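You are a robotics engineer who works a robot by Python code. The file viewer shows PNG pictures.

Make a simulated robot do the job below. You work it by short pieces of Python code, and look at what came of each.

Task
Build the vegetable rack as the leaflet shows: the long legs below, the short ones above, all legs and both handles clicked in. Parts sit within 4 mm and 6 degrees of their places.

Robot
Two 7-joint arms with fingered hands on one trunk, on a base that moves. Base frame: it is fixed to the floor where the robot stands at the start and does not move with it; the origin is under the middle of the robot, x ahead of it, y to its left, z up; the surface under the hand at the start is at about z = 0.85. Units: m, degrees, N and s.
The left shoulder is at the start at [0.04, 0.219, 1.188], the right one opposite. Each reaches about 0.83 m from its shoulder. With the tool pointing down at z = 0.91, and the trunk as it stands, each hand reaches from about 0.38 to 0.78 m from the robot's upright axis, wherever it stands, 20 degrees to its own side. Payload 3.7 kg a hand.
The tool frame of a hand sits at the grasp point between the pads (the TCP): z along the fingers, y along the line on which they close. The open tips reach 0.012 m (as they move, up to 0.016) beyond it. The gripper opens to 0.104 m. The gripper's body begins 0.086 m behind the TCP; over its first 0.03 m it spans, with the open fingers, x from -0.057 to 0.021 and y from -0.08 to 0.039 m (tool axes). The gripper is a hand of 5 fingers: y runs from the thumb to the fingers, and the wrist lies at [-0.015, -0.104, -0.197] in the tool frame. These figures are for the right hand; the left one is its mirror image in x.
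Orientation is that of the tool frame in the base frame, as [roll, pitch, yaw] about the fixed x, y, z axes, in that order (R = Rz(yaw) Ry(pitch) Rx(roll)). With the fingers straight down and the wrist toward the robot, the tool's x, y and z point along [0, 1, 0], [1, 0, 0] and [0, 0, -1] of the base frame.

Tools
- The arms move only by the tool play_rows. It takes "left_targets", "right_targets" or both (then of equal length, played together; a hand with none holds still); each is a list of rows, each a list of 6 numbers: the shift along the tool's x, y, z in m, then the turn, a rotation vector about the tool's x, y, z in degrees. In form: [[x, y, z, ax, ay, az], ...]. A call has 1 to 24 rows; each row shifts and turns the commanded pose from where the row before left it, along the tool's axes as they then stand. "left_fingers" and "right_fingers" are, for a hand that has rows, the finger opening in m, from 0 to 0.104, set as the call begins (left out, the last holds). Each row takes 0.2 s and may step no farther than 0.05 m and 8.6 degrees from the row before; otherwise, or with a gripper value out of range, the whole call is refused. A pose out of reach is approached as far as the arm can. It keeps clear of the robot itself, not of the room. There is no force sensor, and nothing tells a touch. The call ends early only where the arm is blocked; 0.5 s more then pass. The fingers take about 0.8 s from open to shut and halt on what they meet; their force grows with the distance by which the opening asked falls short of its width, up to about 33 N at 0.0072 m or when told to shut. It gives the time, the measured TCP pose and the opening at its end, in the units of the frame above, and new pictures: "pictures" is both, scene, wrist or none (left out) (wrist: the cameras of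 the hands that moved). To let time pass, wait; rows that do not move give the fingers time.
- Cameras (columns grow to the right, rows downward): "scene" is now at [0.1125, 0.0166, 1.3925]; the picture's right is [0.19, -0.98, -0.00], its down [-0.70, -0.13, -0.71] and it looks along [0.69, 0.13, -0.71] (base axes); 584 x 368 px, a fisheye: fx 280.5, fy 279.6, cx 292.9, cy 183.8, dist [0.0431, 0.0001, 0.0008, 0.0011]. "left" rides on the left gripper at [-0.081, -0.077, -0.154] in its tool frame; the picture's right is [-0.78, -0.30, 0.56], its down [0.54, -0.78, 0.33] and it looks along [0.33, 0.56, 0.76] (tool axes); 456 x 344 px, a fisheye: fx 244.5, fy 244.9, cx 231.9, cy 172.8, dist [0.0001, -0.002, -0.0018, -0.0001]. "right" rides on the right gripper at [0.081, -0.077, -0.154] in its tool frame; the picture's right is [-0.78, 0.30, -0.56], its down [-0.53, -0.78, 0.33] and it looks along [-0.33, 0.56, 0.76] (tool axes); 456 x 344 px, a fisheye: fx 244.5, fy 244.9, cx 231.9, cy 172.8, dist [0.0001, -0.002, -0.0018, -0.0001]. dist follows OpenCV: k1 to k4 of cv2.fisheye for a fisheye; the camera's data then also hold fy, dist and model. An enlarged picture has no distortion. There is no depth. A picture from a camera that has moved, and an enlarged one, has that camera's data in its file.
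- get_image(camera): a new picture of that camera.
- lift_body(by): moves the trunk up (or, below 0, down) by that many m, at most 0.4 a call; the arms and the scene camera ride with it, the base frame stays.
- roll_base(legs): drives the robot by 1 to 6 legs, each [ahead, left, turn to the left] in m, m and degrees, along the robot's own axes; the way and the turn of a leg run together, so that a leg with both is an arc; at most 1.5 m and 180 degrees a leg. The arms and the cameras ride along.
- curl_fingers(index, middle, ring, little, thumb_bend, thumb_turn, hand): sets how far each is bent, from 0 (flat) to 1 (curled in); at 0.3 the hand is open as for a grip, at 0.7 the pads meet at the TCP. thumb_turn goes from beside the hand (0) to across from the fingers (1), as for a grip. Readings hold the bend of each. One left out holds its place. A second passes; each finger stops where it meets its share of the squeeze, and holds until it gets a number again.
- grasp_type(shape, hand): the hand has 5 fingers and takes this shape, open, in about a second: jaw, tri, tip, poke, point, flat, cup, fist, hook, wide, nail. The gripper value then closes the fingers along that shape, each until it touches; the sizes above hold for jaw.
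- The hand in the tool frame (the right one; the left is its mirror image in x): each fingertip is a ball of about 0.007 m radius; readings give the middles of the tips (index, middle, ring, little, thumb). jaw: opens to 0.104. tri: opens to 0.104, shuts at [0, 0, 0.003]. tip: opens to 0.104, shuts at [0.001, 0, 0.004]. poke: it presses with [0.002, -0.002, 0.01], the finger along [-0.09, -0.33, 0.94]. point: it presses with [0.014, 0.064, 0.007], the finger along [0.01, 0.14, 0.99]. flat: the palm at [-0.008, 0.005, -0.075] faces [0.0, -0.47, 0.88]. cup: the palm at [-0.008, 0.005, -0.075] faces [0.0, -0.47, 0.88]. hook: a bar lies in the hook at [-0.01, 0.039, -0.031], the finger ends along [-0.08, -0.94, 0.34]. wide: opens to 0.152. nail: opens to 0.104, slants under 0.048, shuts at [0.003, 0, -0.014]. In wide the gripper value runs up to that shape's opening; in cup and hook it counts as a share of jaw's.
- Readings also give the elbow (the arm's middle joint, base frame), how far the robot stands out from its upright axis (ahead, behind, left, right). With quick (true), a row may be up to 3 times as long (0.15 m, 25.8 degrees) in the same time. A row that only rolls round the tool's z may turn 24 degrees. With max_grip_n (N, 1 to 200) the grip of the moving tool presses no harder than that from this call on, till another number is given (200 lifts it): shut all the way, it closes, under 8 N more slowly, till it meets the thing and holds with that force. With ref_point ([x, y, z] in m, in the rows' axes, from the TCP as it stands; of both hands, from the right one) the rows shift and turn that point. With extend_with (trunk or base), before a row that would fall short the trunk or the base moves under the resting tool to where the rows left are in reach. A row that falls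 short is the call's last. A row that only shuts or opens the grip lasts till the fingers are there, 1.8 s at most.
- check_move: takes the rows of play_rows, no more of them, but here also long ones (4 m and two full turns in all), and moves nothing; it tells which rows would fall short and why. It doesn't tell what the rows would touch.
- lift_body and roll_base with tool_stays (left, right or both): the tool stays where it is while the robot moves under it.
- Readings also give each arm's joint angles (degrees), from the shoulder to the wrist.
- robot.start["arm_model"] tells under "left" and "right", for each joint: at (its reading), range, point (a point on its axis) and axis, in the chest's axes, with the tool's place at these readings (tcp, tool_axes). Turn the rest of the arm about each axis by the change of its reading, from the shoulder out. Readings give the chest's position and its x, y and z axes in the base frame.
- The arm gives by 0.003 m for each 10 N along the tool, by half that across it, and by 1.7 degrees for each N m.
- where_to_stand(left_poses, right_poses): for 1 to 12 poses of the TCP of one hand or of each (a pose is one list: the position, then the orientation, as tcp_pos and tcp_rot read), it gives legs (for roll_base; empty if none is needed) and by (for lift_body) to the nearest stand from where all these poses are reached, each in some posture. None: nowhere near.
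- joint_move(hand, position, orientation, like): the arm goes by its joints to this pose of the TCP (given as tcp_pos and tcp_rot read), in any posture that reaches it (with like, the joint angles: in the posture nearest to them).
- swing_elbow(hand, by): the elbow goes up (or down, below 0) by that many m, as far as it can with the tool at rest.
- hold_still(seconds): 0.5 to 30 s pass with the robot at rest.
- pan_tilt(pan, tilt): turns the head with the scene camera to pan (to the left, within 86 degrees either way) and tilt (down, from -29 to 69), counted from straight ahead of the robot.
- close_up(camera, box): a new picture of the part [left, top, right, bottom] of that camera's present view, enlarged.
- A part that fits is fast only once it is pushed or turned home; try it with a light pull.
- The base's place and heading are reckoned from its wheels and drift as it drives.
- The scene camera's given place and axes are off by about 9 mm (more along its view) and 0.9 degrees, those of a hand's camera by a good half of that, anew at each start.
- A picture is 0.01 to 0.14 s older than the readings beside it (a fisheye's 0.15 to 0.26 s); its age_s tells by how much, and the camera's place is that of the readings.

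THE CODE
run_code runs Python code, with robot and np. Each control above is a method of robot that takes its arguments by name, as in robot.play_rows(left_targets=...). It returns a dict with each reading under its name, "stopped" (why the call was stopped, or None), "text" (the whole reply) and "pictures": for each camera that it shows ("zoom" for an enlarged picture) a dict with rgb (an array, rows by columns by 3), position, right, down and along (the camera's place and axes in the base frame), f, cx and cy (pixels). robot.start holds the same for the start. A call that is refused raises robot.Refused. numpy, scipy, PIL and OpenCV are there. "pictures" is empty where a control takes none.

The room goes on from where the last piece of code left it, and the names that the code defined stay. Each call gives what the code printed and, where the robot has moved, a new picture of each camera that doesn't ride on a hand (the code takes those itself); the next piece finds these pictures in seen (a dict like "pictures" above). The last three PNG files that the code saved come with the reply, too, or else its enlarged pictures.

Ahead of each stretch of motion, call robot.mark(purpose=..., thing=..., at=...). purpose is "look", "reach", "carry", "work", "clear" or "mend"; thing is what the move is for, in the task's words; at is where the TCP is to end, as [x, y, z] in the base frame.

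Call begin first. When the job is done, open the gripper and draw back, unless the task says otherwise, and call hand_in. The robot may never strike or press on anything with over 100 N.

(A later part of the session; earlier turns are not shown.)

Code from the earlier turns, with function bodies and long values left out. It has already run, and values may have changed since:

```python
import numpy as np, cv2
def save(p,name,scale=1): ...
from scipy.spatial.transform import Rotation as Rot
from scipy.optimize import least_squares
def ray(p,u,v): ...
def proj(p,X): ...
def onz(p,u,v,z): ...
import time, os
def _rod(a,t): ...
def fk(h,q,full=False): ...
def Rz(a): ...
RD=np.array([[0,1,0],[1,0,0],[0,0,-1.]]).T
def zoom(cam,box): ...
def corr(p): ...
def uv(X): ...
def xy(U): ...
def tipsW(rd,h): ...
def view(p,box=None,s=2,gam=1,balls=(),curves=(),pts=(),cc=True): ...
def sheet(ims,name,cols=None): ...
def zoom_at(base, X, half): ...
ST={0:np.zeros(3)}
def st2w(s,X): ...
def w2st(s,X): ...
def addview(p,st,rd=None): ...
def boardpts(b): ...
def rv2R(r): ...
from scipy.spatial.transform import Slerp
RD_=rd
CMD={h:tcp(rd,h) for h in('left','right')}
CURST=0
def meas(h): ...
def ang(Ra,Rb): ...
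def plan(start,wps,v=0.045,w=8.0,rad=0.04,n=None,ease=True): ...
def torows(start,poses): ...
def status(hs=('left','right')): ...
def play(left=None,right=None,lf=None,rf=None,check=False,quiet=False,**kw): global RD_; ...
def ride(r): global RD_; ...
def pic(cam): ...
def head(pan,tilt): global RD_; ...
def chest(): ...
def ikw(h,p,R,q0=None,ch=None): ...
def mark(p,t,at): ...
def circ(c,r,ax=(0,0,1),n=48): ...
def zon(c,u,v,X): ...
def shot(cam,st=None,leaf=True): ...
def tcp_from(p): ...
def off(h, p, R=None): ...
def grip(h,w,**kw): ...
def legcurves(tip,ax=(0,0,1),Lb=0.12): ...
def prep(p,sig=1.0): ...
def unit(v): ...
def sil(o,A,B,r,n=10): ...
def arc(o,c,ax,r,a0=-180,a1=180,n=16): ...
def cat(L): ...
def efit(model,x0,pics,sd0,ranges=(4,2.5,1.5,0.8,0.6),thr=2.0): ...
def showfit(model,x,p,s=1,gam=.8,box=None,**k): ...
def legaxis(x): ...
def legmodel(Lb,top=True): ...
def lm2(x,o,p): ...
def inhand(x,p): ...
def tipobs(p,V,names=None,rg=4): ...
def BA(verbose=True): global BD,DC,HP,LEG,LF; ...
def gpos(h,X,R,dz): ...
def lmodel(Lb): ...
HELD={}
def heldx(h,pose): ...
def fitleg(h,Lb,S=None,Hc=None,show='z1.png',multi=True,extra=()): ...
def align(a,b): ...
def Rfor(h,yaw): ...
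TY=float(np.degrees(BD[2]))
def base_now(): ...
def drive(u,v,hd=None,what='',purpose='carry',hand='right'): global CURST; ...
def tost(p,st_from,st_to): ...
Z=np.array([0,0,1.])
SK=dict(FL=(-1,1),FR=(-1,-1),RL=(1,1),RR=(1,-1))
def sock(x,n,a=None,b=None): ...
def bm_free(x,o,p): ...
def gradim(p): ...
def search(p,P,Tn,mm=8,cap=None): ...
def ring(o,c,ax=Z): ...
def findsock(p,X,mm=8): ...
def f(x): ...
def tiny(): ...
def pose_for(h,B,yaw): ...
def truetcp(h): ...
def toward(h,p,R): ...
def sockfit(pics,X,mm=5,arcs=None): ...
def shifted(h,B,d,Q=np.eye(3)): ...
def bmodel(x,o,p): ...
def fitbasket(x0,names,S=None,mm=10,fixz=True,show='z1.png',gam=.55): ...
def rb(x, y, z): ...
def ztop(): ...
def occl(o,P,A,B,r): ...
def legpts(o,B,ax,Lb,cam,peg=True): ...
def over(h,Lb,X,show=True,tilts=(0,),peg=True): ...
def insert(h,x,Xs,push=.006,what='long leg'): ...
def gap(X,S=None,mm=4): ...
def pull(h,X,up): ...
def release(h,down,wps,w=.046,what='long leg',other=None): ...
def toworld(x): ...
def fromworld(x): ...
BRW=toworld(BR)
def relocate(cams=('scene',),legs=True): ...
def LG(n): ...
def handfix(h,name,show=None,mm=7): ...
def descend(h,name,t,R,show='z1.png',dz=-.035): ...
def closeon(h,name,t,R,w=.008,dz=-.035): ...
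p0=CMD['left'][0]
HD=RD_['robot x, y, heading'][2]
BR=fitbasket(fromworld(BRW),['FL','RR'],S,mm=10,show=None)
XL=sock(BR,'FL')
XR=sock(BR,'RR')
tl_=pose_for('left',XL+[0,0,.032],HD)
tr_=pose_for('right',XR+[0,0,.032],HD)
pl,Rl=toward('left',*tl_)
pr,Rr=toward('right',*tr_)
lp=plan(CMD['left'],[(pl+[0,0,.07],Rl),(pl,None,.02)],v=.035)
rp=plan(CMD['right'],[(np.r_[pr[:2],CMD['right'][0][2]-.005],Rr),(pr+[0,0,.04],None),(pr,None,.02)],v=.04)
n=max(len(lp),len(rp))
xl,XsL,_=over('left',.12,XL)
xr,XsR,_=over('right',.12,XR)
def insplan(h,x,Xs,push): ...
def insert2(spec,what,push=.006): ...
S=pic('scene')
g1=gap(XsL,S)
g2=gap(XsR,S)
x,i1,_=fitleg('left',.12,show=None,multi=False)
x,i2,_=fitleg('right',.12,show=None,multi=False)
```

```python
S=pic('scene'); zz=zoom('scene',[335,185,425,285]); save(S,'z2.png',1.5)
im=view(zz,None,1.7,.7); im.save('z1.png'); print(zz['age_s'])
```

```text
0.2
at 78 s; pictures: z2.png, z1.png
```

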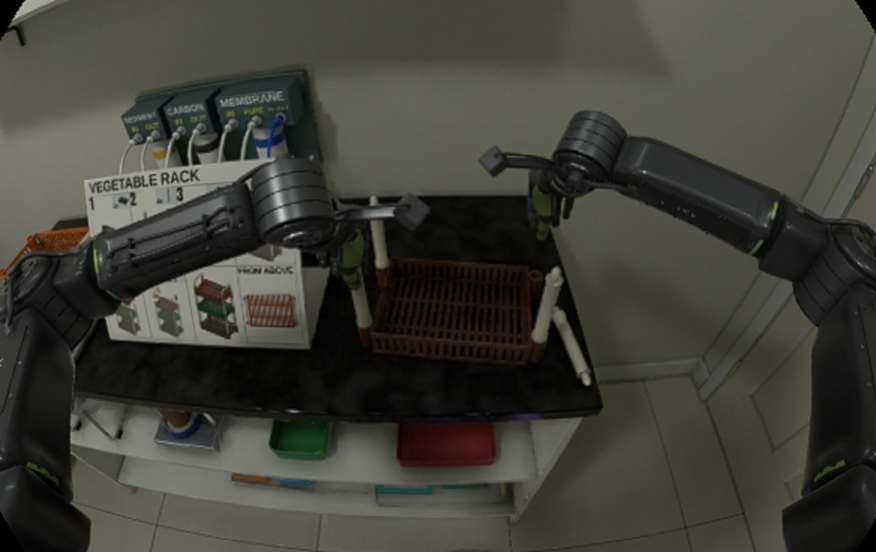

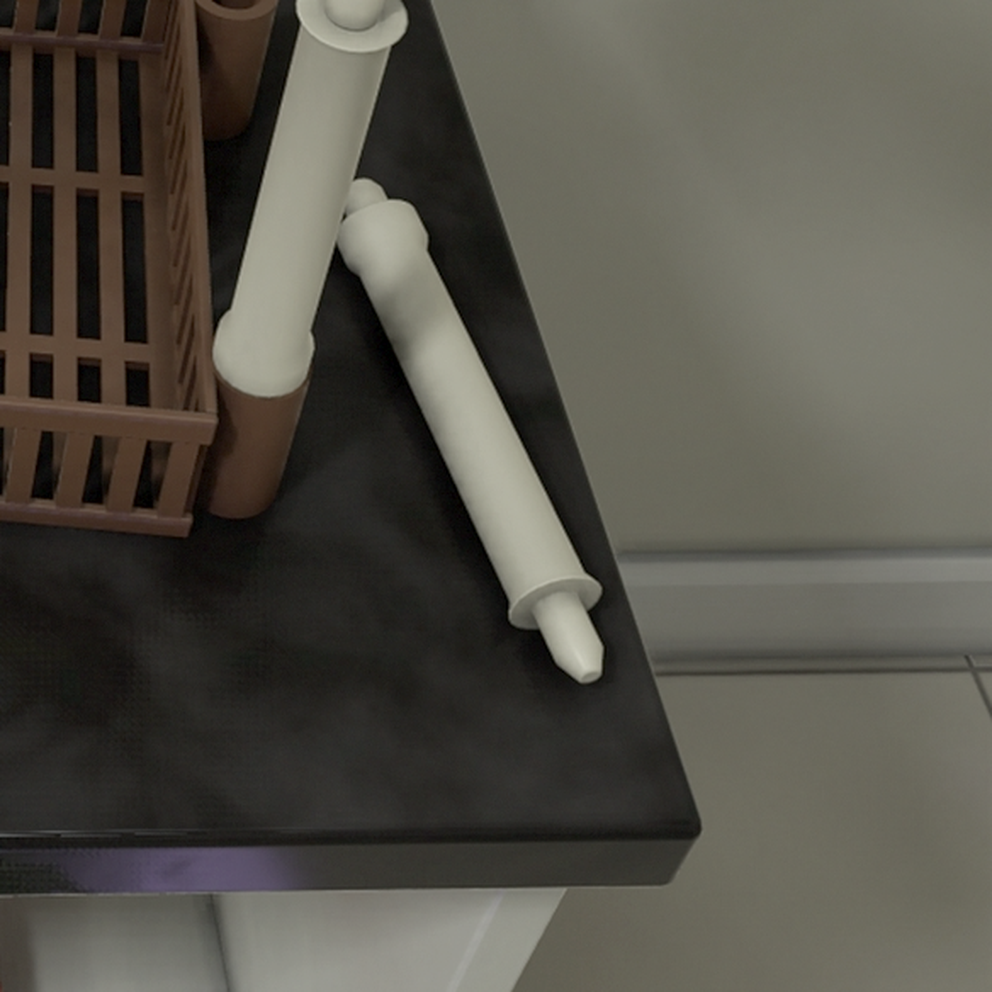

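```python
Sold=_[0]; a=Sold['rgb'][195:270,360:405].astype(float); b=S['rgb'][195:270,360:405].astype(float)
print('shift between pictures',cv2.phaseCorrelate(a.mean(2),b.mean(2)))
ZT=0.8524; c=corr(zz); f_=lambda u,v,z:onz(c,(u+.5)/1.7-.5,(v+.5)/1.7-.5,z)
Bc=f_(381,222,ZT+.0116); Tp=f_(588,676,ZT+.0116)
def lyingm(x,o,p):
    B=x[:3]; ax=np.array([np.cos(x[3]),np.sin(x[3]),0])
    return cat([sil(o,B+.016*ax,B+.11*ax,.0095,12),sil(o,B+.002*ax,B+.005*ax,.0116,2),arc(o,B,ax,.0116,-70,70,10),arc(o,B+.12*ax,ax,.0114,-120,120,16),arc(o,B+.14*ax,ax,.003,-180,180,8),sil(o,B+.124*ax,B+.132*ax,.0057,3)])
a=unit(Tp-Bc); xf,info=efit(lyingm,np.r_[Tp-.14*a,np.arctan2(a[1],a[0])],[zz],[.005,.005,.0003,.05],ranges=(3,2,1,.6),thr=.5); print(xf,info)
axf=np.array([np.cos(xf[3]),np.sin(xf[3]),0]); U_=lambda X:uv(st2w(CURST,X))
print('collar',U_(xf[:3]),'flange',U_(xf[:3]+.12*axf),'axis deg',np.degrees(xf[3])-TY)
print('edge',[U_(f_(u,v,ZT)) for u,v in[(470,120),(560,390),(640,620),(699,822),(300,833)]])
BR=fitbasket(BR,['RR'],S,mm=4,show=None)
for n in SK: print(n,U_(sock(BR,n)))
sheet([showfit(lyingm,xf,zz,1.2,.7)],'z1.png'); print(RD_['right_joint angles'],RD_['robot x, y, heading'],[k for k in RD_ if 'allow' in k])
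```

```text
shift between pictures ((0.487449279820769, 0.5046092976884253), 1.0068815851189628)
[ 0.7466 -0.7232  0.8638 -2.8192] [(60, 68, 0.07)]
collar [ 0.5983 -0.8371  0.8638] flange [ 0.4796 -0.8545  0.8638] axis deg -171.37031723594248
edge [array([ 0.6479, -0.8775,  0.8524]), array([ 0.5511, -0.8776,  0.8524]), array([ 0.482 , -0.8786,  0.8524]), array([ 0.4293, -0.8767,  0.8524]), array([ 0.4282, -0.7846,  0.8524])]
RR 1.94 1.1 | px [-0.  0.]
basket [ 0.7238 -0.5513  0.9024  0.0481] yaw 2.76 uv [ 0.6061 -0.6639  0.9024] [(59, 60, 0.05)]
FL [ 0.5584 -0.5261  0.9024]
FR [ 0.5249 -0.7849  0.9024]
RL [ 0.6873 -0.5428  0.9024]
RR [ 0.6538 -0.8016  0.9024]
[90.0, 37.8, -87.4, 92.4, -123.7, 72.3, -121.6] [0.178, -0.6095, 9.7] ["left joints allow a turn about the tool's z of", "right joints allow a turn about the tool's z of"]
at 78 s; pictures: z1.png
```

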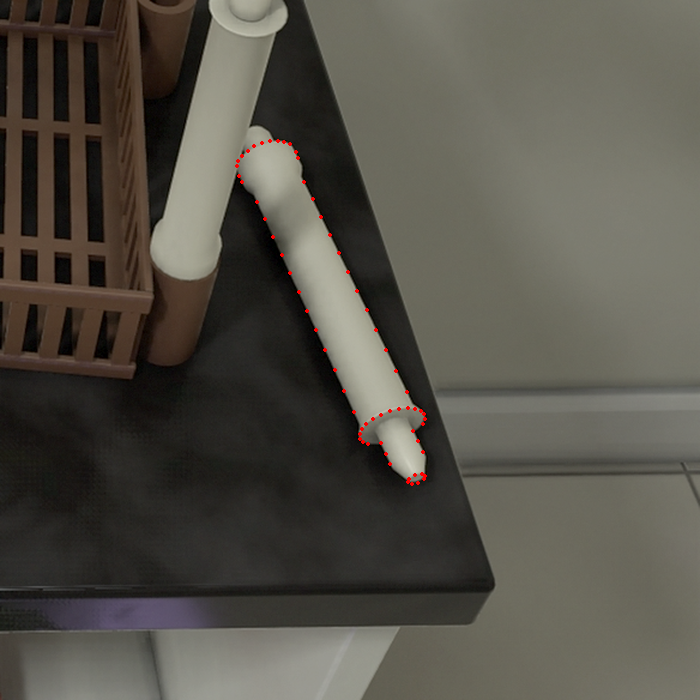

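```python
LEGW=(st2w(CURST,xf[:3]),xf[3]+ST[CURST][2]); BRW=toworld(BR)
def Rpick(az,p,roll=0):
    F=Rz(az)@[1,0,0]; y=Rz(az)@[0,1,0]; z=np.cos(np.radians(p))*F-np.sin(np.radians(p))*Z; R=np.c_[np.cross(y,z),y,z]; return _rod(F,np.radians(roll))@R
def Rins(az,p):   # leg upright; tool points to azimuth az, p degrees off the leg's axis
    F=Rz(az)@[1,0,0]; z=np.sin(np.radians(p))*F-np.cos(np.radians(p))*Z; y=Rz(az)@[0,-1,0]; return np.c_[np.cross(y,z),y,z]
Bw=LEGW[0]; aw=np.array([np.cos(LEGW[1]),np.sin(LEGW[1]),0]); azF=np.degrees(LEGW[1])+180
Gw=Bw+.098*aw+[0,0,.004]; RRw=sock(BRW,'RR')+[0,0,.098]
qa=np.array(RD_['right_joint angles']); qb=qa.copy(); qb[4]+=180; qb[5]*=-1; qb[6]+=180
for p in (45,60):
  for (u0,v0,hh) in [(.06,-.60,0),(.06,-.8,0),(.04,-.85,20),(.06,-.95,30),(.1,-1.05,45)]:
    ch=(xy([u0,v0,1.19]),Rz(TY+hh)); s='p%d base %.2f %.2f %d:'%(p,u0,v0,hh)
    for nm,q0 in(('A',qa),('B',qb)):
        a=ikw('right',Gw,Rpick(azF,p),q0,ch); s+='\n    %s pick %s e%.0f m%d el%s'%(nm,a[0],a[1],a[3],uv(a[4]).round(2))
        for az in(45,70,95):
            b=ikw('right',RRw,Rins(TY+az,p),q0,ch); s+=' | ins%d e%.0f m%d'%(az,b[1],b[3])
    print(s)
tiny()
```

```text
p45 base 0.06 -0.60 0:
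    A pick [ 105.   71. -144.  112. -161.  -11. -169.] e10 m3 el[ 0.21 -1.11  1.21] | ins45 e0 m14 | ins70 e0 m40 | ins95 e0 m17
    B pick [  19.   73.  -42.  112.  104.  -28. -106.] e0 m32 el[ 0.14 -1.12  1.09] | ins45 e0 m34 | ins70 e0 m44 | ins95 e0 m62
p45 base 0.06 -0.80 0:
    A pick [  77.   46. -112.  120. -161.   25. -169.] e17 m3 el[ 0.32 -1.23  1.13] | ins45 e0 m22 | ins70 e0 m19 | ins95 e0 m57
    B pick [ 51.  48. -81. 120.  34. -33. -30.] e0 m24 el[ 0.27 -1.24  1.05] | ins45 e0 m26 | ins70 e0 m45 | ins95 e0 m54
p45 base 0.04 -0.85 20:
    A pick [  55.   63.  -90.  129. -161.   38. -169.] e33 m3 el[ 0.37 -1.25  1.1 ] | ins45 e0 m21 | ins70 e0 m14 | ins95 e0 m43
    B pick [ 44.  62. -77. 128.  12. -38.  -3.] e0 m16 el[ 0.35 -1.26  1.08] | ins45 e0 m23 | ins70 e0 m34 | ins95 e0 m45
p45 base 0.06 -0.95 30:
    A pick [  44.   53.  -78.  131. -161.   58. -169.] e55 m3 el[ 0.45 -1.26  1.05] | ins45 e0 m27 | ins70 e0 m14 | ins95 e0 m26
    B pick [ 42.  53. -77. 130.   3. -56.   7.] e0 m14 el[ 0.44 -1.26  1.04] | ins45 e0 m18 | ins70 e0 m32 | ins95 e0 m38
p45 base 0.10 -1.05 45:
    A pick [ 101.   24. -144.  132. -161.   77. -104.] e41 m3 el[ 0.57 -1.05  1.23] | ins45 e0 m19 | ins70 e0 m17 | ins95 e0 m15
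    B pick [ 39.  46. -76. 131.  -4. -75.  16.] e0 m13 el[ 0.54 -1.22  1.01] | ins45 e2 m3 | ins70 e0 m19 | ins95 e0 m29
p60 base 0.06 -0.60 0:
    A pick [ 134.   79. -144.  102. -161.  -59. -126.] e285 m3 el[ 0.16 -1.12  1.23] | ins45 e16 m3 | ins70 e0 m44 | ins95 e0 m10
    B pick [ 40.  71. -58. 107. 104. -43. -92.] e0 m37 el[ 0.18 -1.11  1.11] | ins45 e0 m32 | ins70 e0 m45 | ins95 e0 m55
p60 base 0.06 -0.80 0:
    A pick [ 101.   35. -134.  114. -152.   11. -160.] e0 m12 el[ 0.36 -1.19  1.23] | ins45 e0 m5 | ins70 e0 m7 | ins95 e0 m44
    B pick [ 56.  45. -77. 114.  62. -42. -41.] e0 m30 el[ 0.29 -1.23  1.06] | ins45 e0 m29 | ins70 e0 m43 | ins95 e0 m55
p60 base 0.04 -0.85 20:
    A pick [  94.   57. -127.  123. -154.   25. -162.] e0 m10 el[ 0.42 -1.22  1.19] | ins45 e0 m5 | ins70 e11 m3 | ins95 e0 m46
    B pick [ 52.  62. -76. 123.  46. -39. -18.] e0 m21 el[ 0.37 -1.25  1.09] | ins45 e0 m30 | ins70 e0 m33 | ins95 e0 m46
p60 base 0.06 -0.95 30:
    A pick [  79.   54. -109.  126. -158.   43. -156.] e0 m6 el[ 0.5  -1.23  1.15] | ins45 e0 m14 | ins70 e31 m3 | ins95 e0 m25
    B pick [ 51.  55. -76. 126.  29. -51.   3.] e0 m18 el[ 0.46 -1.26  1.07] | ins45 e0 m25 | ins70 e0 m29 | ins95 e0 m38
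p60 base 0.10 -1.05 45:
    A pick [  64.   52.  -94.  129. -161.   63. -149.] e6 m3 el[ 0.58 -1.22  1.1 ] | ins45 e0 m16 | ins70 e7 m3 | ins95 e0 m7
    B pick [ 50.  51. -78. 129.  18. -66.  21.] e0 m15 el[ 0.57 -1.23  1.06] | ins45 e0 m21 | ins70 e0 m24 | ins95 e0 m28
at 78 s; pictures: z0.png
```

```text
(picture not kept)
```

```python
i2=pull('left',XsL,.0095); print(RD_['left_fingertips'])
sheet([g1,i2],'z1.png')
# dry run of the wrist change
c_,C_=chest()
Rp_=Rpick(azF-np.degrees(ST[CURST][2]),60); Gs=w2st(CURST,Gw)
HANDPTS=np.array([[0,0,.012],[-.05,.05,0],[0,-.04,0],[.1,-.09,-.16],[-.057,.04,-.1],[.02,-.08,-.1],[-.015,-.104,-.197]])
def sweep(h,qa,qb):
    out=[]
    for s in np.linspace(0,1,9):
        p,R=fk(h,qa+(qb-qa)*s); W=c_+(p+HANDPTS@R.T)@C_.T; Uv=np.array([U_(w) for w in W]); print('%.2f'%s,Uv[0].round(2),'min',Uv.min(0).round(2),'max',Uv.max(0).round(2))
pA=rb(.52,-.30,1.17); q1=ikw('right',pA,Rz(HD)@RD)[0]; pB=Gs+[0,0,.27]+Rz(TY)@[-.02,-.05,0]; q2=ikw('right',pB,Rp_,np.array([40,71,-58,107,104,-43,-92.]))
print(q1,q2); sweep('right',q1,q2[0])
```

```text
left t=79.3 [ 0.6539 -0.4266  1.0053] [178.4, -0.9, 99.8] w 0.0106 meas-cmd mm [ 2.2 -4.9 -0.6] deg [-0.3  0.1  0. ] q [82.9, 36.5, -78.0, 114.2, 50.1, -90.0, 73.5]
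gap mm 0.38 [-0.12 -2.14  0.16 -1.76] [(45, 52, 0.06)]
[[-0.0058, 0.0113, 0.004], [0.0116, 0.0113, 0.0038], [0.0281, 0.006, -0.0004], [0.0433, 0.0071, -0.0114], [0.0007, -0.0146, 0.0033]]
[ 120.   59.  -96.   98.  -95.   79. -140.] (array([ 71.,  73., -41., 110., 116., -79., -69.]), np.float64(0.0), np.float64(0.0), 34, array([ 0.41, -1.1 ,  1.16]))
0.00 [ 0.57 -0.93  1.15] min [ 0.47 -0.99  1.15] max [ 0.62 -0.83  1.36]
0.12 [ 0.55 -0.79  1.2 ] min [ 0.47 -0.95  1.17] max [ 0.6  -0.79  1.4 ]
0.25 [ 0.53 -0.73  1.31] min [ 0.46 -0.96  1.26] max [ 0.58 -0.73  1.45]
0.38 [ 0.55 -0.77  1.43] min [ 0.46 -0.98  1.31] max [ 0.57 -0.74  1.45]
0.50 [ 0.6  -0.86  1.47] min [ 0.45 -1.05  1.33] max [ 0.61 -0.8   1.48]
0.62 [ 0.65 -0.94  1.42] min [ 0.44 -1.07  1.29] max [ 0.65 -0.87  1.43]
0.75 [ 0.66 -0.97  1.3 ] min [ 0.43 -1.05  1.22] max [ 0.67 -0.88  1.32]
0.88 [ 0.61 -0.94  1.19] min [ 0.4  -1.02  1.19] max [ 0.62 -0.88  1.32]
1.00 [ 0.49 -0.9   1.13] min [ 0.33 -1.02  1.13] max [ 0.52 -0.85  1.31]
at 79 s; pictures: scene, z1.png
```

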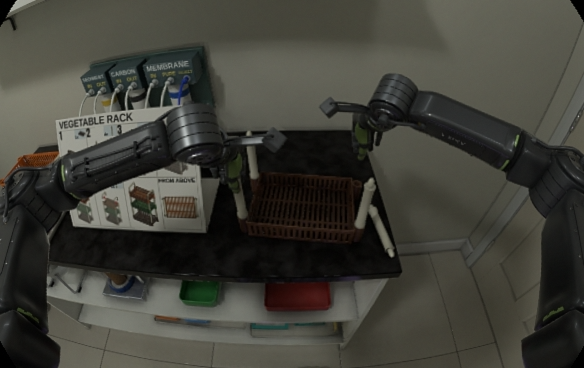

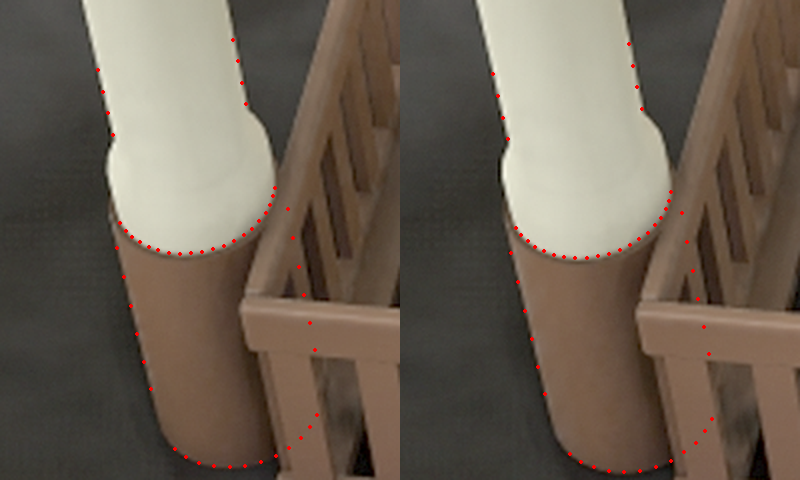

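```python
p,R=CMD['left']; play(left=[(p+[0,0,.003],R)]); i3=gap(XsL+[0,0,.002],mm=5); sheet([i2,i3],'z1.png')
```

```text
left t=79.8 [ 0.6555 -0.4254  1.0086] [178.3, -0.8, 99.8] w 0.0106 meas-cmd mm [ 3.8 -3.7 -0.3] deg [-0.4 -0.1  0. ] q [83.1, 36.4, -77.8, 114.1, 50.4, -90.2, 73.4]
gap mm 0.55 [-2.17  2.25 -1.45  2.8 ] [(45, 52, 0.1)]
at 80 s; pictures: scene, z1.png
```

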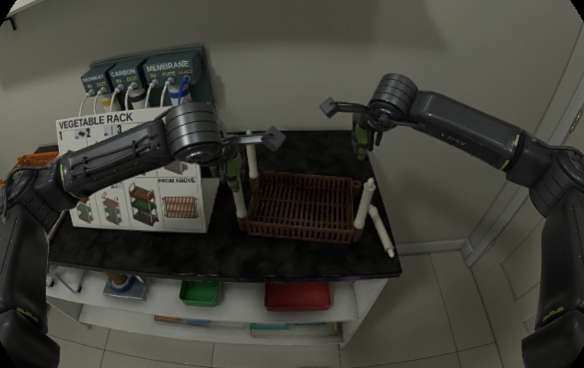

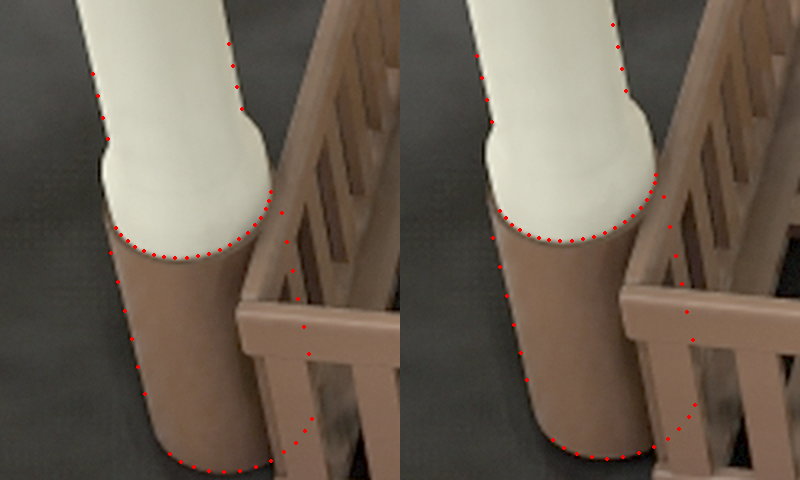

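```python
p,R=CMD['right']; pA=rb(.50,-.34,1.19)
rp=plan(CMD['right'],[(p+[0,0,.09],None),(pA,Rz(HD)@RD)],v=.04)
release('left',.005,[(rb(.47,.12,1.13),Rz(HD)@RD),(rb(.45,.22,1.19),None)],other=dict(right=rp,rf=.04))
pB=Gs+[0,0,.29]+Rz(TY)@[-.02,-.06,0]; q1=np.array(RD_['right_joint angles']); q2=ikw('right',pB,Rp_,np.array([40,71,-58,107,104,-43,-92.]))[0]
c_,C_=chest(); print(q1,q2); sweep('right',q1,q2)
# a way through the straight wrist that keeps the tool near the line
pm=rb(.62,-.34,1.27)
def fm(q3):
    q=np.r_[q3[:4],(q1[4]+q2[4])/2,0,(q1[6]+q2[6])/2]; return np.r_[(c_+C_@fk('right',q)[0]-pm)*1000,(q[:4]-(q1[:4]+q2[:4])/2)*.5]
s=least_squares(fm,(q1[:4]+q2[:4])/2); qm=np.r_[s.x,(q1[4]+q2[4])/2,0,(q1[6]+q2[6])/2]; print(qm,s.fun[:3]); sweep('right',q1,qm); sweep('right',qm,q2)
tiny()
```

```text
left t=83.1 [ 0.5881 -0.3201  1.1892] [-179.9, 0.1, 99.7] w 0.0441 meas-cmd mm [ 3.6 -3.3 -0.8] deg [-0.1  0.1 -0. ] q [99.5, 52.0, -60.3, 113.2, 77.4, -103.0, 55.4]
right t=83.1 [ 0.7264 -0.8598  1.1886] [-179.9, -0.3, 100.0] w 0.0398 meas-cmd mm [-1.7  0.6 -1.4] deg [0.3 0.1 0.3] q [107.2, 64.0, -73.5, 98.0, -98.4, 89.5, -147.3]
[ 107.2   64.   -73.5   98.   -98.4   89.5 -147.3] [ 77.  73. -45. 107. 119. -82. -70.]
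0.00 [ 0.55 -0.97  1.18] min [ 0.45 -1.03  1.18] max [ 0.6  -0.87  1.39]
0.12 [ 0.54 -0.84  1.23] min [ 0.44 -0.99  1.21] max [ 0.59 -0.84  1.42]
0.25 [ 0.51 -0.77  1.34] min [ 0.44 -0.99  1.3 ] max [ 0.57 -0.77  1.48]
0.38 [ 0.51 -0.8   1.47] min [ 0.44 -1.02  1.36] max [ 0.55 -0.78  1.48]
0.50 [ 0.56 -0.89  1.52] min [ 0.43 -1.08  1.36] max [ 0.58 -0.84  1.52]
0.62 [ 0.63 -0.98  1.47] min [ 0.43 -1.09  1.32] max [ 0.63 -0.9   1.47]
0.75 [ 0.66 -1.    1.34] min [ 0.42 -1.07  1.24] max [ 0.66 -0.91  1.36]
0.88 [ 0.61 -0.96  1.21] min [ 0.4  -1.03  1.21] max [ 0.62 -0.89  1.34]
1.00 [ 0.48 -0.91  1.14] min [ 0.33 -1.03  1.14] max [ 0.51 -0.85  1.33]
[  77.9223   72.5912  -71.4161   97.5657   10.3       0.     -108.65  ] [-0.032   0.12    0.3458]
0.00 [ 0.55 -0.97  1.18] min [ 0.45 -1.03  1.18] max [ 0.6  -0.87  1.39]
0.12 [ 0.55 -0.9   1.17] min [ 0.46 -0.99  1.17] max [ 0.6  -0.87  1.37]
0.25 [ 0.55 -0.85  1.18] min [ 0.46 -1.    1.16] max [ 0.6  -0.85  1.38]
0.38 [ 0.54 -0.81  1.22] min [ 0.47 -1.01  1.17] max [ 0.6  -0.81  1.4 ]
0.50 [ 0.55 -0.8   1.26] min [ 0.47 -1.02  1.2 ] max [ 0.6 -0.8  1.4]
0.62 [ 0.58 -0.81  1.29] min [ 0.48 -1.02  1.21] max [ 0.61 -0.81  1.38]
0.75 [ 0.61 -0.85  1.32] min [ 0.48 -1.05  1.2 ] max [ 0.63 -0.83  1.35]
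0.88 [ 0.65 -0.9   1.31] min [ 0.48 -1.1   1.19] max [ 0.66 -0.87  1.33]
1.00 [ 0.68 -0.97  1.28] min [ 0.48 -1.13  1.17] max [ 0.69 -0.91  1.3 ]
0.00 [ 0.68 -0.97  1.28] min [ 0.48 -1.13  1.17] max [ 0.69 -0.91  1.3 ]
0.12 [ 0.69 -1.01  1.28] min [ 0.47 -1.14  1.19] max [ 0.7  -0.94  1.31]
0.25 [ 0.7  -1.03  1.27] min [ 0.47 -1.13  1.19] max [ 0.71 -0.95  1.29]
0.38 [ 0.69 -1.04  1.24] min [ 0.46 -1.11  1.17] max [ 0.7  -0.94  1.26]
0.50 [ 0.68 -1.04  1.21] min [ 0.45 -1.09  1.17] max [ 0.69 -0.94  1.27]
0.62 [ 0.65 -1.01  1.18] min [ 0.44 -1.06  1.17] max [ 0.67 -0.92  1.29]
0.75 [ 0.61 -0.98  1.15] min [ 0.4  -1.04  1.15] max [ 0.63 -0.91  1.3 ]
0.88 [ 0.55 -0.94  1.14] min [ 0.36 -1.03  1.14] max [ 0.58 -0.88  1.32]
1.00 [ 0.48 -0.91  1.14] min [ 0.33 -1.03  1.14] max [ 0.51 -0.85  1.33]
at 83 s; pictures: scene, z0.png
```

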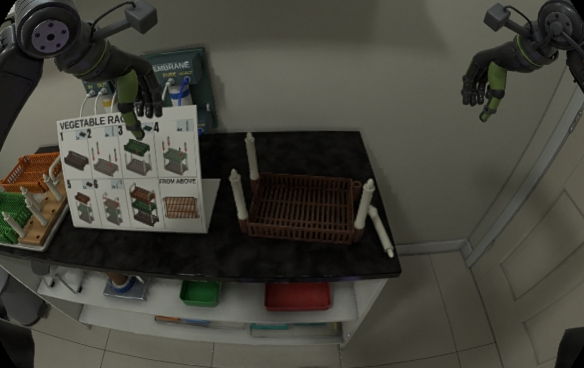

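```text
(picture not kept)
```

```python
def eul(R): return [float(a) for a in Rot.from_matrix(R).as_euler('xyz',degrees=True)]
def jmove(h,p,R,like):
    global RD_
    r=robot.joint_move(hand=h,position=[float(a) for a in p],orientation=eul(R),like=[float(a) for a in like]); RD_=r; CMD[h]=(np.array(p,float),R); print(r['stopped']); status([h])
mark('mend','fallen long leg',Gs)
try:
    jmove('right',pB,Rp_,q2)
except robot.Refused as e:
    print('refused:',e)
    qm2=qm+(q2-qm)*.2; p,R=fk('right',qm2)
    jmove('right',c_+C_@p,C_@R,qm2); jmove('right',pB,Rp_,q2)
tiny()
```

```text
None
right t=88.5 [ 0.6443 -0.8159  1.1577] [180.0, 29.8, -161.6] w 0.0399 meas-cmd mm [ 0.1  0.9 -0.1] deg [-0.1  0.2 -0.1] q [75.4, 73.2, -42.7, 107.6, 118.4, -81.8, -69.2]
at 88 s; pictures: scene, z0.png
```

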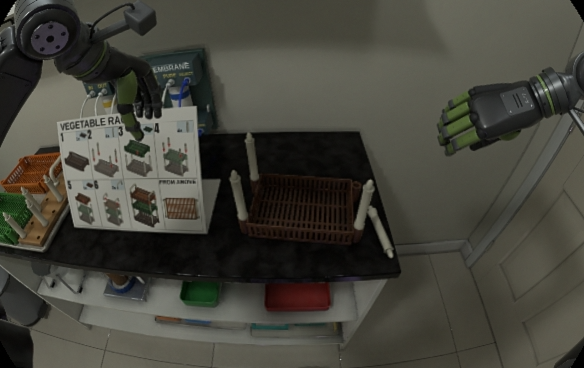

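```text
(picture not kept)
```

```python
S=pic('scene'); BR=fitbasket(BR,['RR'],S,mm=6,show=None)
zz=zoom_at(S,xf[:3]+.06*axf,45); xf,info=efit(lyingm,xf,[zz],[.005,.005,.0003,.05],ranges=(2,1,.6),thr=.5); print(xf,info)
axf=np.array([np.cos(xf[3]),np.sin(xf[3]),0]); Rp_=Rpick(np.degrees(xf[3])+180,60); Gs=xf[:3]+.098*axf+[0,0,.004]
p,R=toward('right',Gs+Rz(TY)@[-.012,-.012,.04],Rp_)
mark('mend','fallen long leg',Gs)
play(right=plan(CMD['right'],[(p+Rz(TY)@[-.005,-.03,.09],R),(p,None,.02)],v=.04))
def lyfix(show='z1.png'):
    Hc=pic('right'); S=pic('scene'); zs=zoom_at(S,meas('right')[0]+[0,0,.02],55); p=zoom_at(Hc,xf[:3]+.07*axf,80); c=corr(p)
    def m(x,o,p):
        B=xf[:3]-x; ax=axf
        return cat([sil(o,B+.016*ax,B+.10*ax,.0095,12),arc(o,B+.12*ax,ax,.0114,-180,180,24),arc(o,B+.14*ax,ax,.003,-180,180,8),arc(o,B,ax,.0116,-70,70,10),sil(o,B+.124*ax,B+.132*ax,.0057,3)])
    P,Tn=m(np.zeros(3),c['position'],p); s,a,b=search(p,P,Tn,7); F=xf[:3]+.11*axf; o,d=ray(c,*(proj(c,F)[0]+s)); w=F-o; e=w-d*(w@d); best=None
    for k in(0,-.003,.003):
        x,info=efit(m,e+k*d,[p],[.003]*3,ranges=(2,1.2,.8,.5),thr=.6)
        if best is None or info[0][0]>best[1][0][0]: best=(x,info)
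    x,info=best; t,R=tcp_from(Hc); print('score %.2f/%.2f'%(a,b),info,'hand err',(x*1000).round(1),'goal-hand',((Gs-t-x)*1000).round(1))
    tr=[(q,.007) for q in tipsW(RD_,'right')]
    sheet([view(zs,None,1.1,.65,tr),showfit(m,x,p,1.4,.7)],show); return t+x,R
t,R=lyfix()
```

```text
RR 1.97 1.07 | px [ 0. -0.]
basket [ 0.7235 -0.5507  0.9024  0.0481] yaw 2.75 uv [ 0.6059 -0.6632  0.9024] [(57, 60, 0.04)]
[ 0.7475 -0.7239  0.8632 -2.8187] [(60, 68, 0.06)]
right t=91.1 [ 0.6468 -0.7664  0.9074] [-179.8, 30.2, -161.5] w 0.0399 meas-cmd mm [ 2.   0.2 -1.2] deg [-0.2  0.1 -0.2] q [46.6, 72.3, -59.1, 114.3, 100.7, -44.8, -81.8]
score 1.35/1.17 [(52, 72, 0.14)] hand err [0.2 4.9 3.6] goal-hand [  7.3   8.  -42.4]
at 91 s; pictures: scene, z1.png
```

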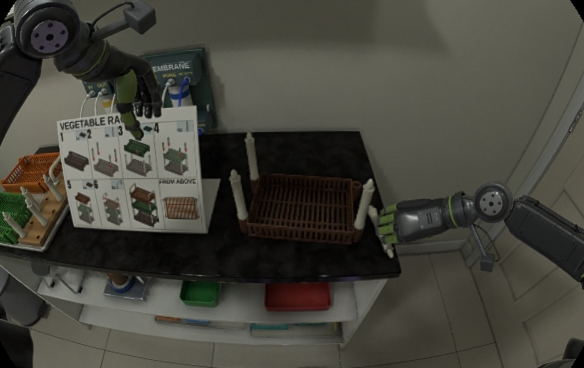

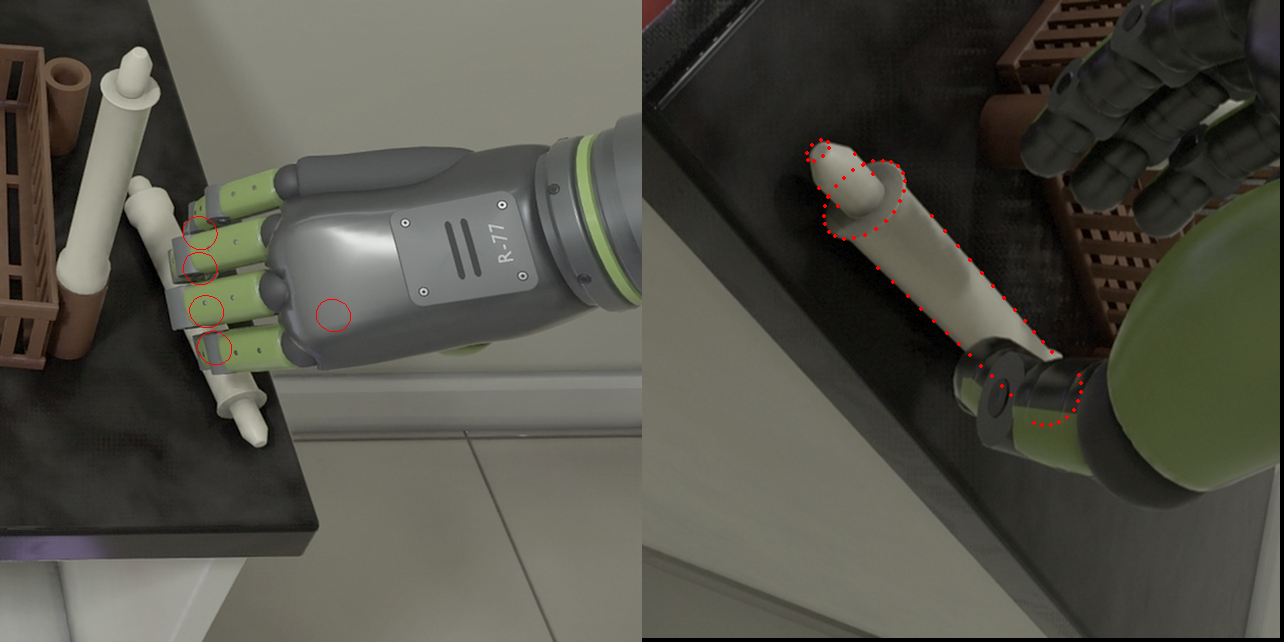

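```python
p,Rc=CMD['right']; d=Gs+[0,0,.002]-t
play(right=plan(CMD['right'],[(p+np.r_[d[:2],-.018],None,.01),(p+d,None,.008)],rad=.01))
t,R=lyfix(); print(R.T@(xf[:3]+.098*axf-t)*1000)
```

```text
right t=92.7 [ 0.6521 -0.7579  0.8693] [-179.8, 30.2, -161.5] w 0.0399 meas-cmd mm [-0.   0.7  1. ] deg [-0.2  0.1 -0.2] q [43.4, 68.6, -60.8, 110.4, 98.1, -41.8, -84.3]
score 1.24/0.95 [(52, 72, 0.12)] hand err [0.4 4.2 1.3] goal-hand [ 1.3  1.5 -1.7]
[1.3192 1.0256 5.7775]
at 93 s; pictures: scene, z1.png
```

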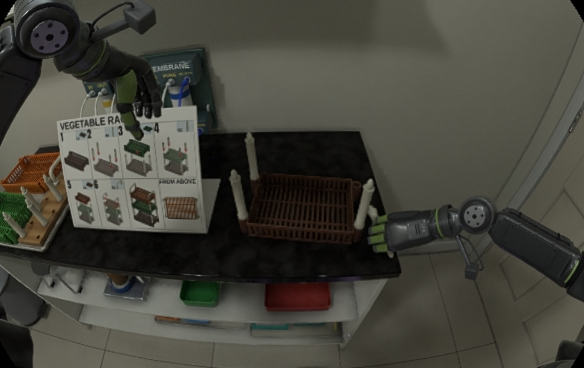

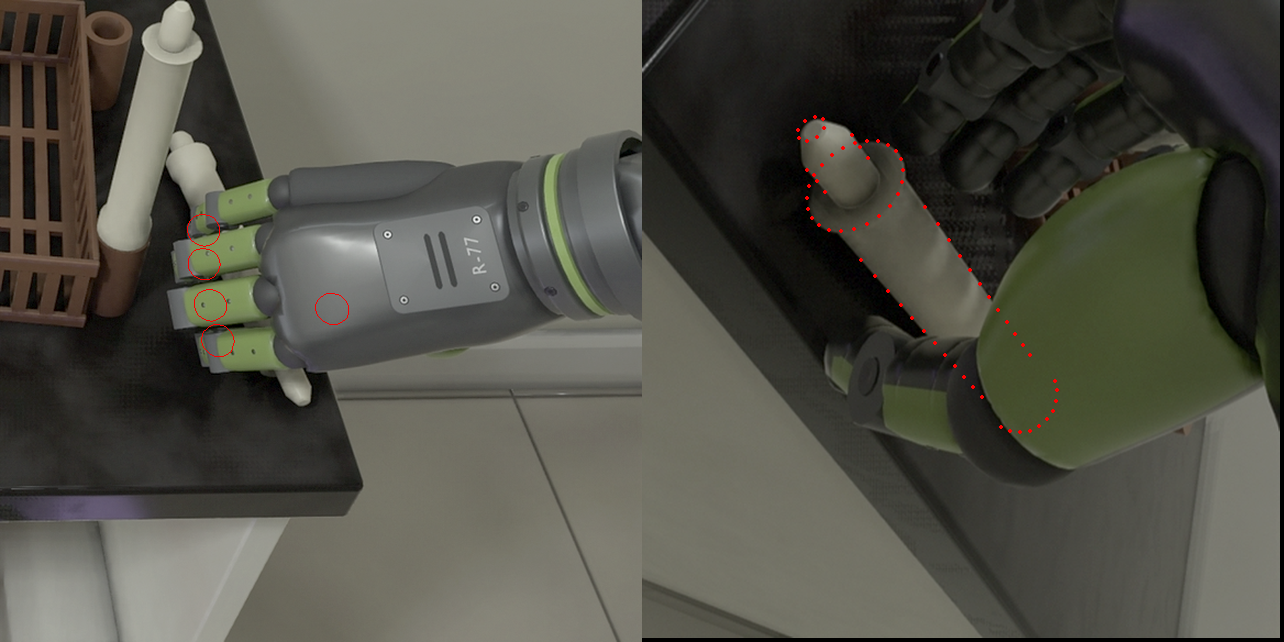

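```python
p,Rc=CMD['right']; d=Gs-[0,0,.0008]-t
play(right=[(p+d,Rc)]*6,rf=0.0,max_grip_n=20); print(RD_['right_fingertips'],RD_['right_bend'])
t,R=lyfix(); print(R.T@(xf[:3]+.098*axf-t)*1000)
```

```text
right t=94.3 [ 0.6537 -0.7565  0.8658] [-179.8, 30.2, -161.5] w 0.0145 meas-cmd mm [ 0.2  0.6 -0. ] deg [-0.2  0.1 -0.2] q [43.4, 67.8, -60.9, 109.6, 97.9, -41.8, -84.6]
[[0.0054, 0.0138, 0.0033], [-0.0104, 0.0122, 0.0037], [-0.0277, 0.0066, -0.0006], [-0.0426, 0.0082, -0.0117], [-0.0001, -0.0153, 0.0023]] [0.65, 0.66, 0.7, 0.7, 0.63, 1.0]
score 1.10/0.81 [(50, 72, 0.12)] hand err [ 2.  10.3 -1.4] goal-hand [-2.3 -6.2  4.2]
[ 3.4718 -5.167  -2.21  ]
at 94 s; pictures: scene, z1.png
```

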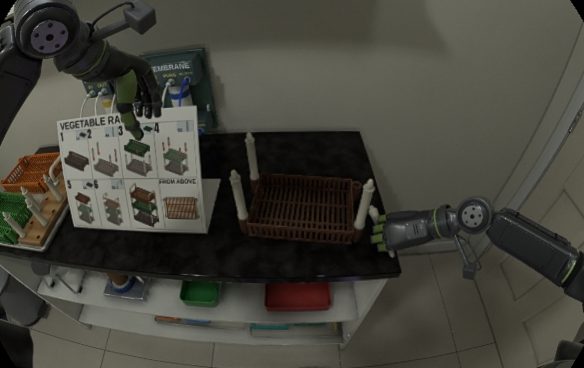

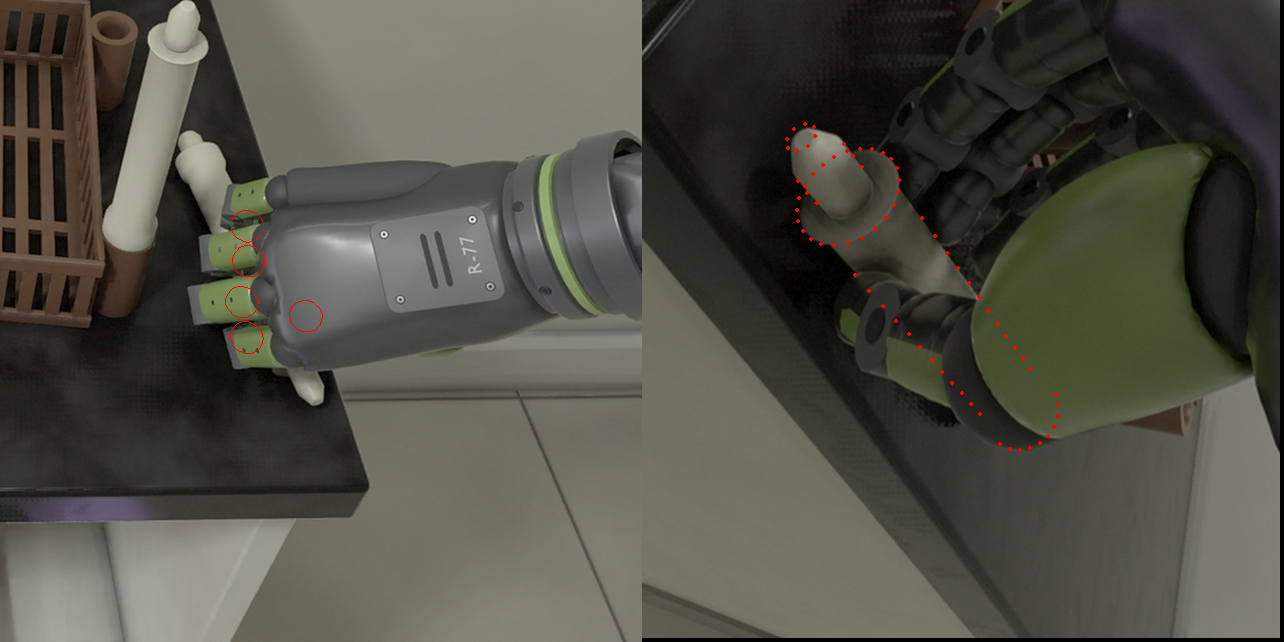

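```python
t0,R0_=tcp_from(pic('right'))
HELD['right']=(np.array([0,0,.003])+R0_.T@(-.098*axf),R0_.T@axf); print(HELD['right'])
p0=CMD['right'][0]; mark('mend','fallen long leg',sock(BR,'RR')+[0,0,.098])
play(right=plan(CMD['right'],[(p0+[0,0,.02],None,.008),(p0+[0,0,.06],None,.02)])); print(RD_['right_fingertips'])
S=pic('scene'); Hc=pic('right'); t,R=tcp_from(Hc); B0=t+R@HELD['right'][0]; a0=R@HELD['right'][1]
zs=zoom_at(S,B0+.06*a0,45); zh=zoom_at(Hc,B0+.10*a0,70)
def freem(x,o,p):
    e=x[5:8] if p['cam']!='scene' else 0; o=o+e; ax=Rz(np.degrees(x[3]))@np.array([np.cos(x[4]),0,np.sin(x[4])]); B=x[:3]-.098*ax
    if p['cam']=='scene': L=[sil(o,B+.012*ax,B+.035*ax,.0095,6),sil(o,B+.002*ax,B+.005*ax,.0116,2),arc(o,B,ax,.0116,-70,70,10),arc(o,B+.14*ax,ax,.003,-180,180,8),sil(o,B+.126*ax,B+.132*ax,.0057,3)]
    else: L=[sil(o,B+.07*ax,B+.105*ax,.0095,6),arc(o,B+.12*ax,ax,.0114,-180,180,24),arc(o,B+.14*ax,ax,.003,-180,180,8),sil(o,B+.124*ax,B+.132*ax,.0057,3)]
    P,Tn=cat(L); return P-e,Tn
best=None
for el in(0,.05,-.05,.1,-.1):
    x,info=efit(freem,np.r_[B0+.098*a0+[0,.004,0],np.arctan2(a0[1],a0[0]),el,0,.004,0],[zs,zh],[.005]*3+[.08,.08]+[.0015]*3,ranges=(4,3,2,1,.6),thr=.6); sc=sum(i[0] for i in info)
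    if best is None or sc>best[0]: best=(sc,x,info)
sc,x,info=best; ax=Rz(np.degrees(x[3]))@np.array([np.cos(x[4]),0,np.sin(x[4])]); print(x,info,np.degrees(x[3:5]))
HELD['right']=(R.T@(x[:3]-.098*ax-x[5:8]-t),R.T@ax); print(HELD['right'],R.T@(x[:3]-x[5:8]-t))
sheet([showfit(freem,x,zs,1,.7),showfit(freem,x,zh,1.28,.7)],'z1.png')
```

```text
(array([-0.0848,  0.0004,  0.0521]), array([ 0.8654, -0.0045, -0.5011]))
right t=96.0 [ 0.6548 -0.7572  0.9254] [-179.8, 30.3, -161.7] w 0.0126 meas-cmd mm [ 1.3 -0.1 -0.4] deg [-0.1 -0.  -0.4] q [51.1, 71.1, -59.9, 114.0, 100.7, -47.5, -79.0]
[[0.0054, 0.0138, 0.0033], [-0.0104, 0.0122, 0.0037], [-0.0279, 0.006, 0.0003], [-0.0432, 0.0075, -0.0113], [0.0012, -0.0152, 0.0024]]
[ 0.6541 -0.758   0.9228 -2.8479  0.0311  0.0012  0.0045  0.0009] [(30, 40, 0.14), (45, 50, 0.06)] [-163.1744    1.7817]
(array([-0.0811, -0.0044,  0.0532]), array([ 0.8492,  0.0271, -0.5274])) [ 0.0021 -0.0017  0.0015]
at 96 s; pictures: scene, z1.png
```

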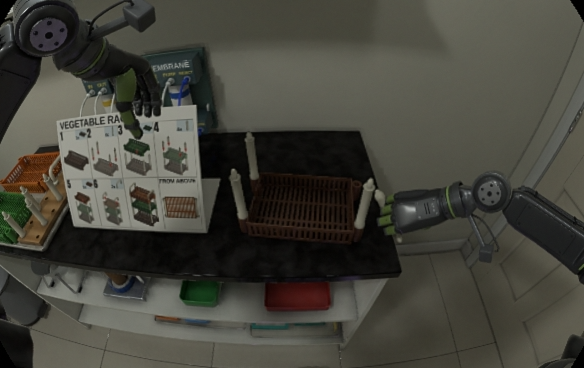

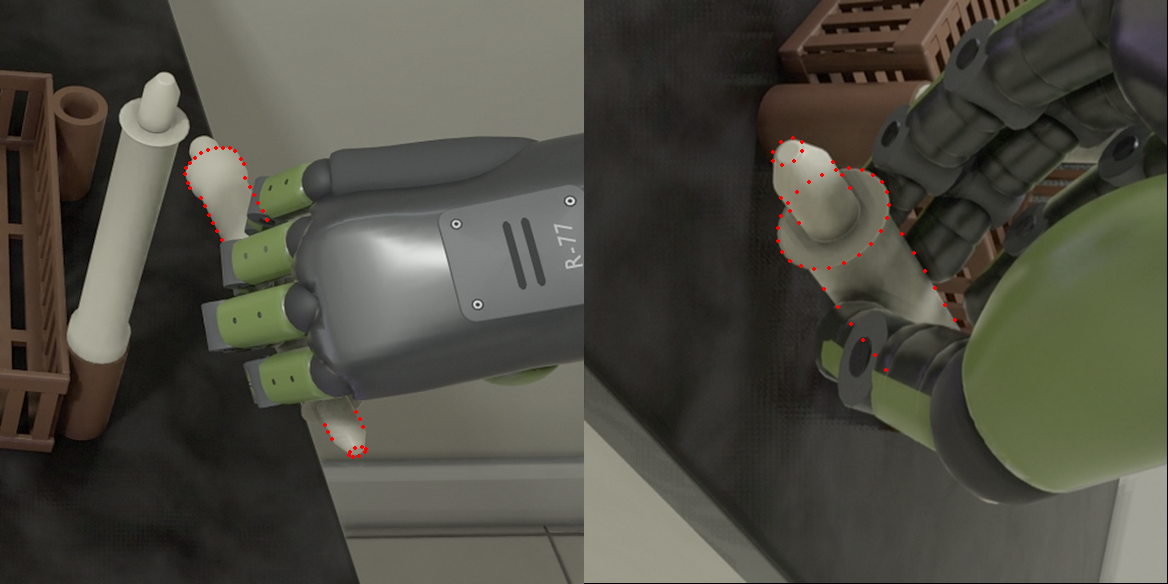

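```python
HS=np.array([[.006,.015,0,.009],[-.011,.015,0,.009],[-.028,.01,0,.009],[-.043,.01,-.012,.009],[0,-.018,0,.009],[.006,.035,-.04,.012],[-.014,.04,-.04,.012],[-.044,.032,-.045,.012],[0,-.035,-.035,.012],[0,-.055,-.075,.022],[0,.02,-.09,.022],[-.035,.02,-.09,.022],[-.035,-.03,-.11,.025],[0,-.03,-.12,.025],[-.015,-.07,-.16,.04],[-.015,-.104,-.197,.05],[-.015,-.13,-.235,.055],[.085,-.083,-.162,.026],[.045,-.09,-.18,.015]])
def handsph(h,p,R): return p+(HS[:,:3]*[-1 if h=='left' else 1,1,1])@R.T,HS[:,3]
def segd(P,A,B):
    ab=B-A; t=np.clip((P-A)@ab/(ab@ab),0,1); return np.linalg.norm(P-A-t[:,None]*ab,axis=1)
def clear(h,poses,posts,Lb=None,rim=None):
    out=[]
    for p,R in poses:
        C,r=handsph(h,p,R)
        if Lb:
            B=p+R@HELD[h][0]; a=R@HELD[h][1]; C=np.vstack([C,B+np.linspace(-.012,Lb+.015,10)[:,None]*a]); r=np.r_[r,[.012]*10]
        d=min((segd(C,A,Bq)-r-.0125).min() for A,Bq in posts); out.append((round(d*1000),round((C[:,2]-r).min(),3)))
    return out
posts=[(sock(BR,n)-[0,0,.05],sock(BR,n)+[0,0,.135]) for n in('FR','FL','RL')]
def Rup(h,az,p=60):
    R=Rins(az,p); return align(R@HELD[h][1],Z)@R
XR=sock(BR,'RR'); Rf=Rup('right',HD+80); pf=XR+[0,0,.04]-Rf@HELD['right'][0]-np.array([0,.003,0])
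p,R=toward('right',pf,Rf); p0,R0_=CMD['right']; sl=Slerp([0,1],Rot.from_matrix([R0_,R]))
rp=plan(CMD['right'],[(p0+Rz(TY)@[.01,-.012,.10],sl(.15).as_matrix()),(p+Rz(TY)@[-.04,-.035,.045],sl(.8).as_matrix()),(p+[0,0,.02],R),(p,None,.012)],v=.03,w=7.5)
print(clear('right',rp,posts,.12)); r=play(right=rp,check=True); tiny()
```

```text
[(16, np.float64(0.919)), (22, np.float64(0.942)), (24, np.float64(0.965)), (33, np.float64(0.981)), (42, np.float64(0.986)), (40, np.float64(0.984)), (40, np.float64(0.981)), (42, np.float64(0.978)), (43, np.float64(0.975)), (46, np.float64(0.973)), (52, np.float64(0.971)), (60, np.float64(0.969)), (68, np.float64(0.969)), (73, np.float64(0.969)), (77, np.float64(0.968)), (80, np.float64(0.963)), (83, np.float64(0.955)), (82, np.float64(0.946)), (79, np.float64(0.939)), (74, np.float64(0.93)), (70, np.float64(0.92))]
21 rows: every row is in reach
right fingertips at the last pose, as now bent (base frame): [[0.81, -0.674, 1.044], [0.809, -0.683, 1.03], [0.803, -0.695, 1.018], [0.805, -0.713, 1.011], [0.781, -0.678, 1.04]]
at 96 s; pictures: scene, z0.png
```

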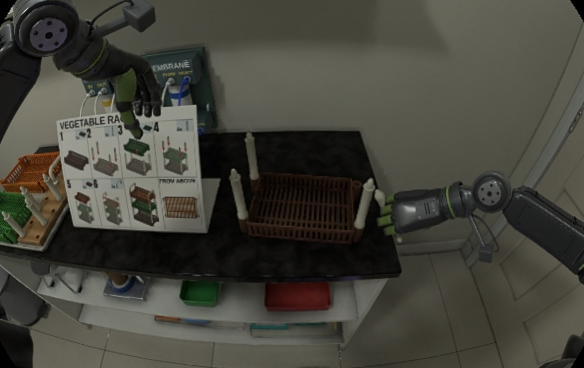

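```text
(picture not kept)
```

```python
play(right=rp); print(RD_['right_fingertips'])
S=pic('scene'); Hc=pic('right'); x0=heldx('right',tcp_from(Hc))
zs=zoom_at(S,XR+[0,0,.08],42); zh=zoom_at(Hc,XR+[0,0,.09],110)
sheet([view(zs,None,1.1,.65,curves=legcurves(x0[:3]+.14*legaxis(x0),legaxis(x0))+[circ(XR,.0125)]),view(zh,None,1.4,.65,curves=legcurves(x0[:3]+.14*legaxis(x0),legaxis(x0))+[circ(sock(BR,n),.0125) for n in SK]+[circ(sock(BR,n)+[0,0,.12],.0114) for n in('FL','RL','FR')])],'z1.png')
```

```text
right t=100.6 [ 0.7977 -0.6809  1.0398] [176.3, -57.7, 92.9] w 0.0125 meas-cmd mm [ 1.1 -0.9 -1.2] deg [-0.1 -0.2  0.1] q [69.3, 58.5, -71.7, 95.7, 84.3, -25.3, 62.2]
[[0.0062, 0.0118, 0.0035], [-0.0113, 0.0111, 0.0042], [-0.0279, 0.006, 0.0003], [-0.0432, 0.0075, -0.0113], [0.0004, -0.0166, 0.0022]]
at 101 s; pictures: scene, z1.png
```

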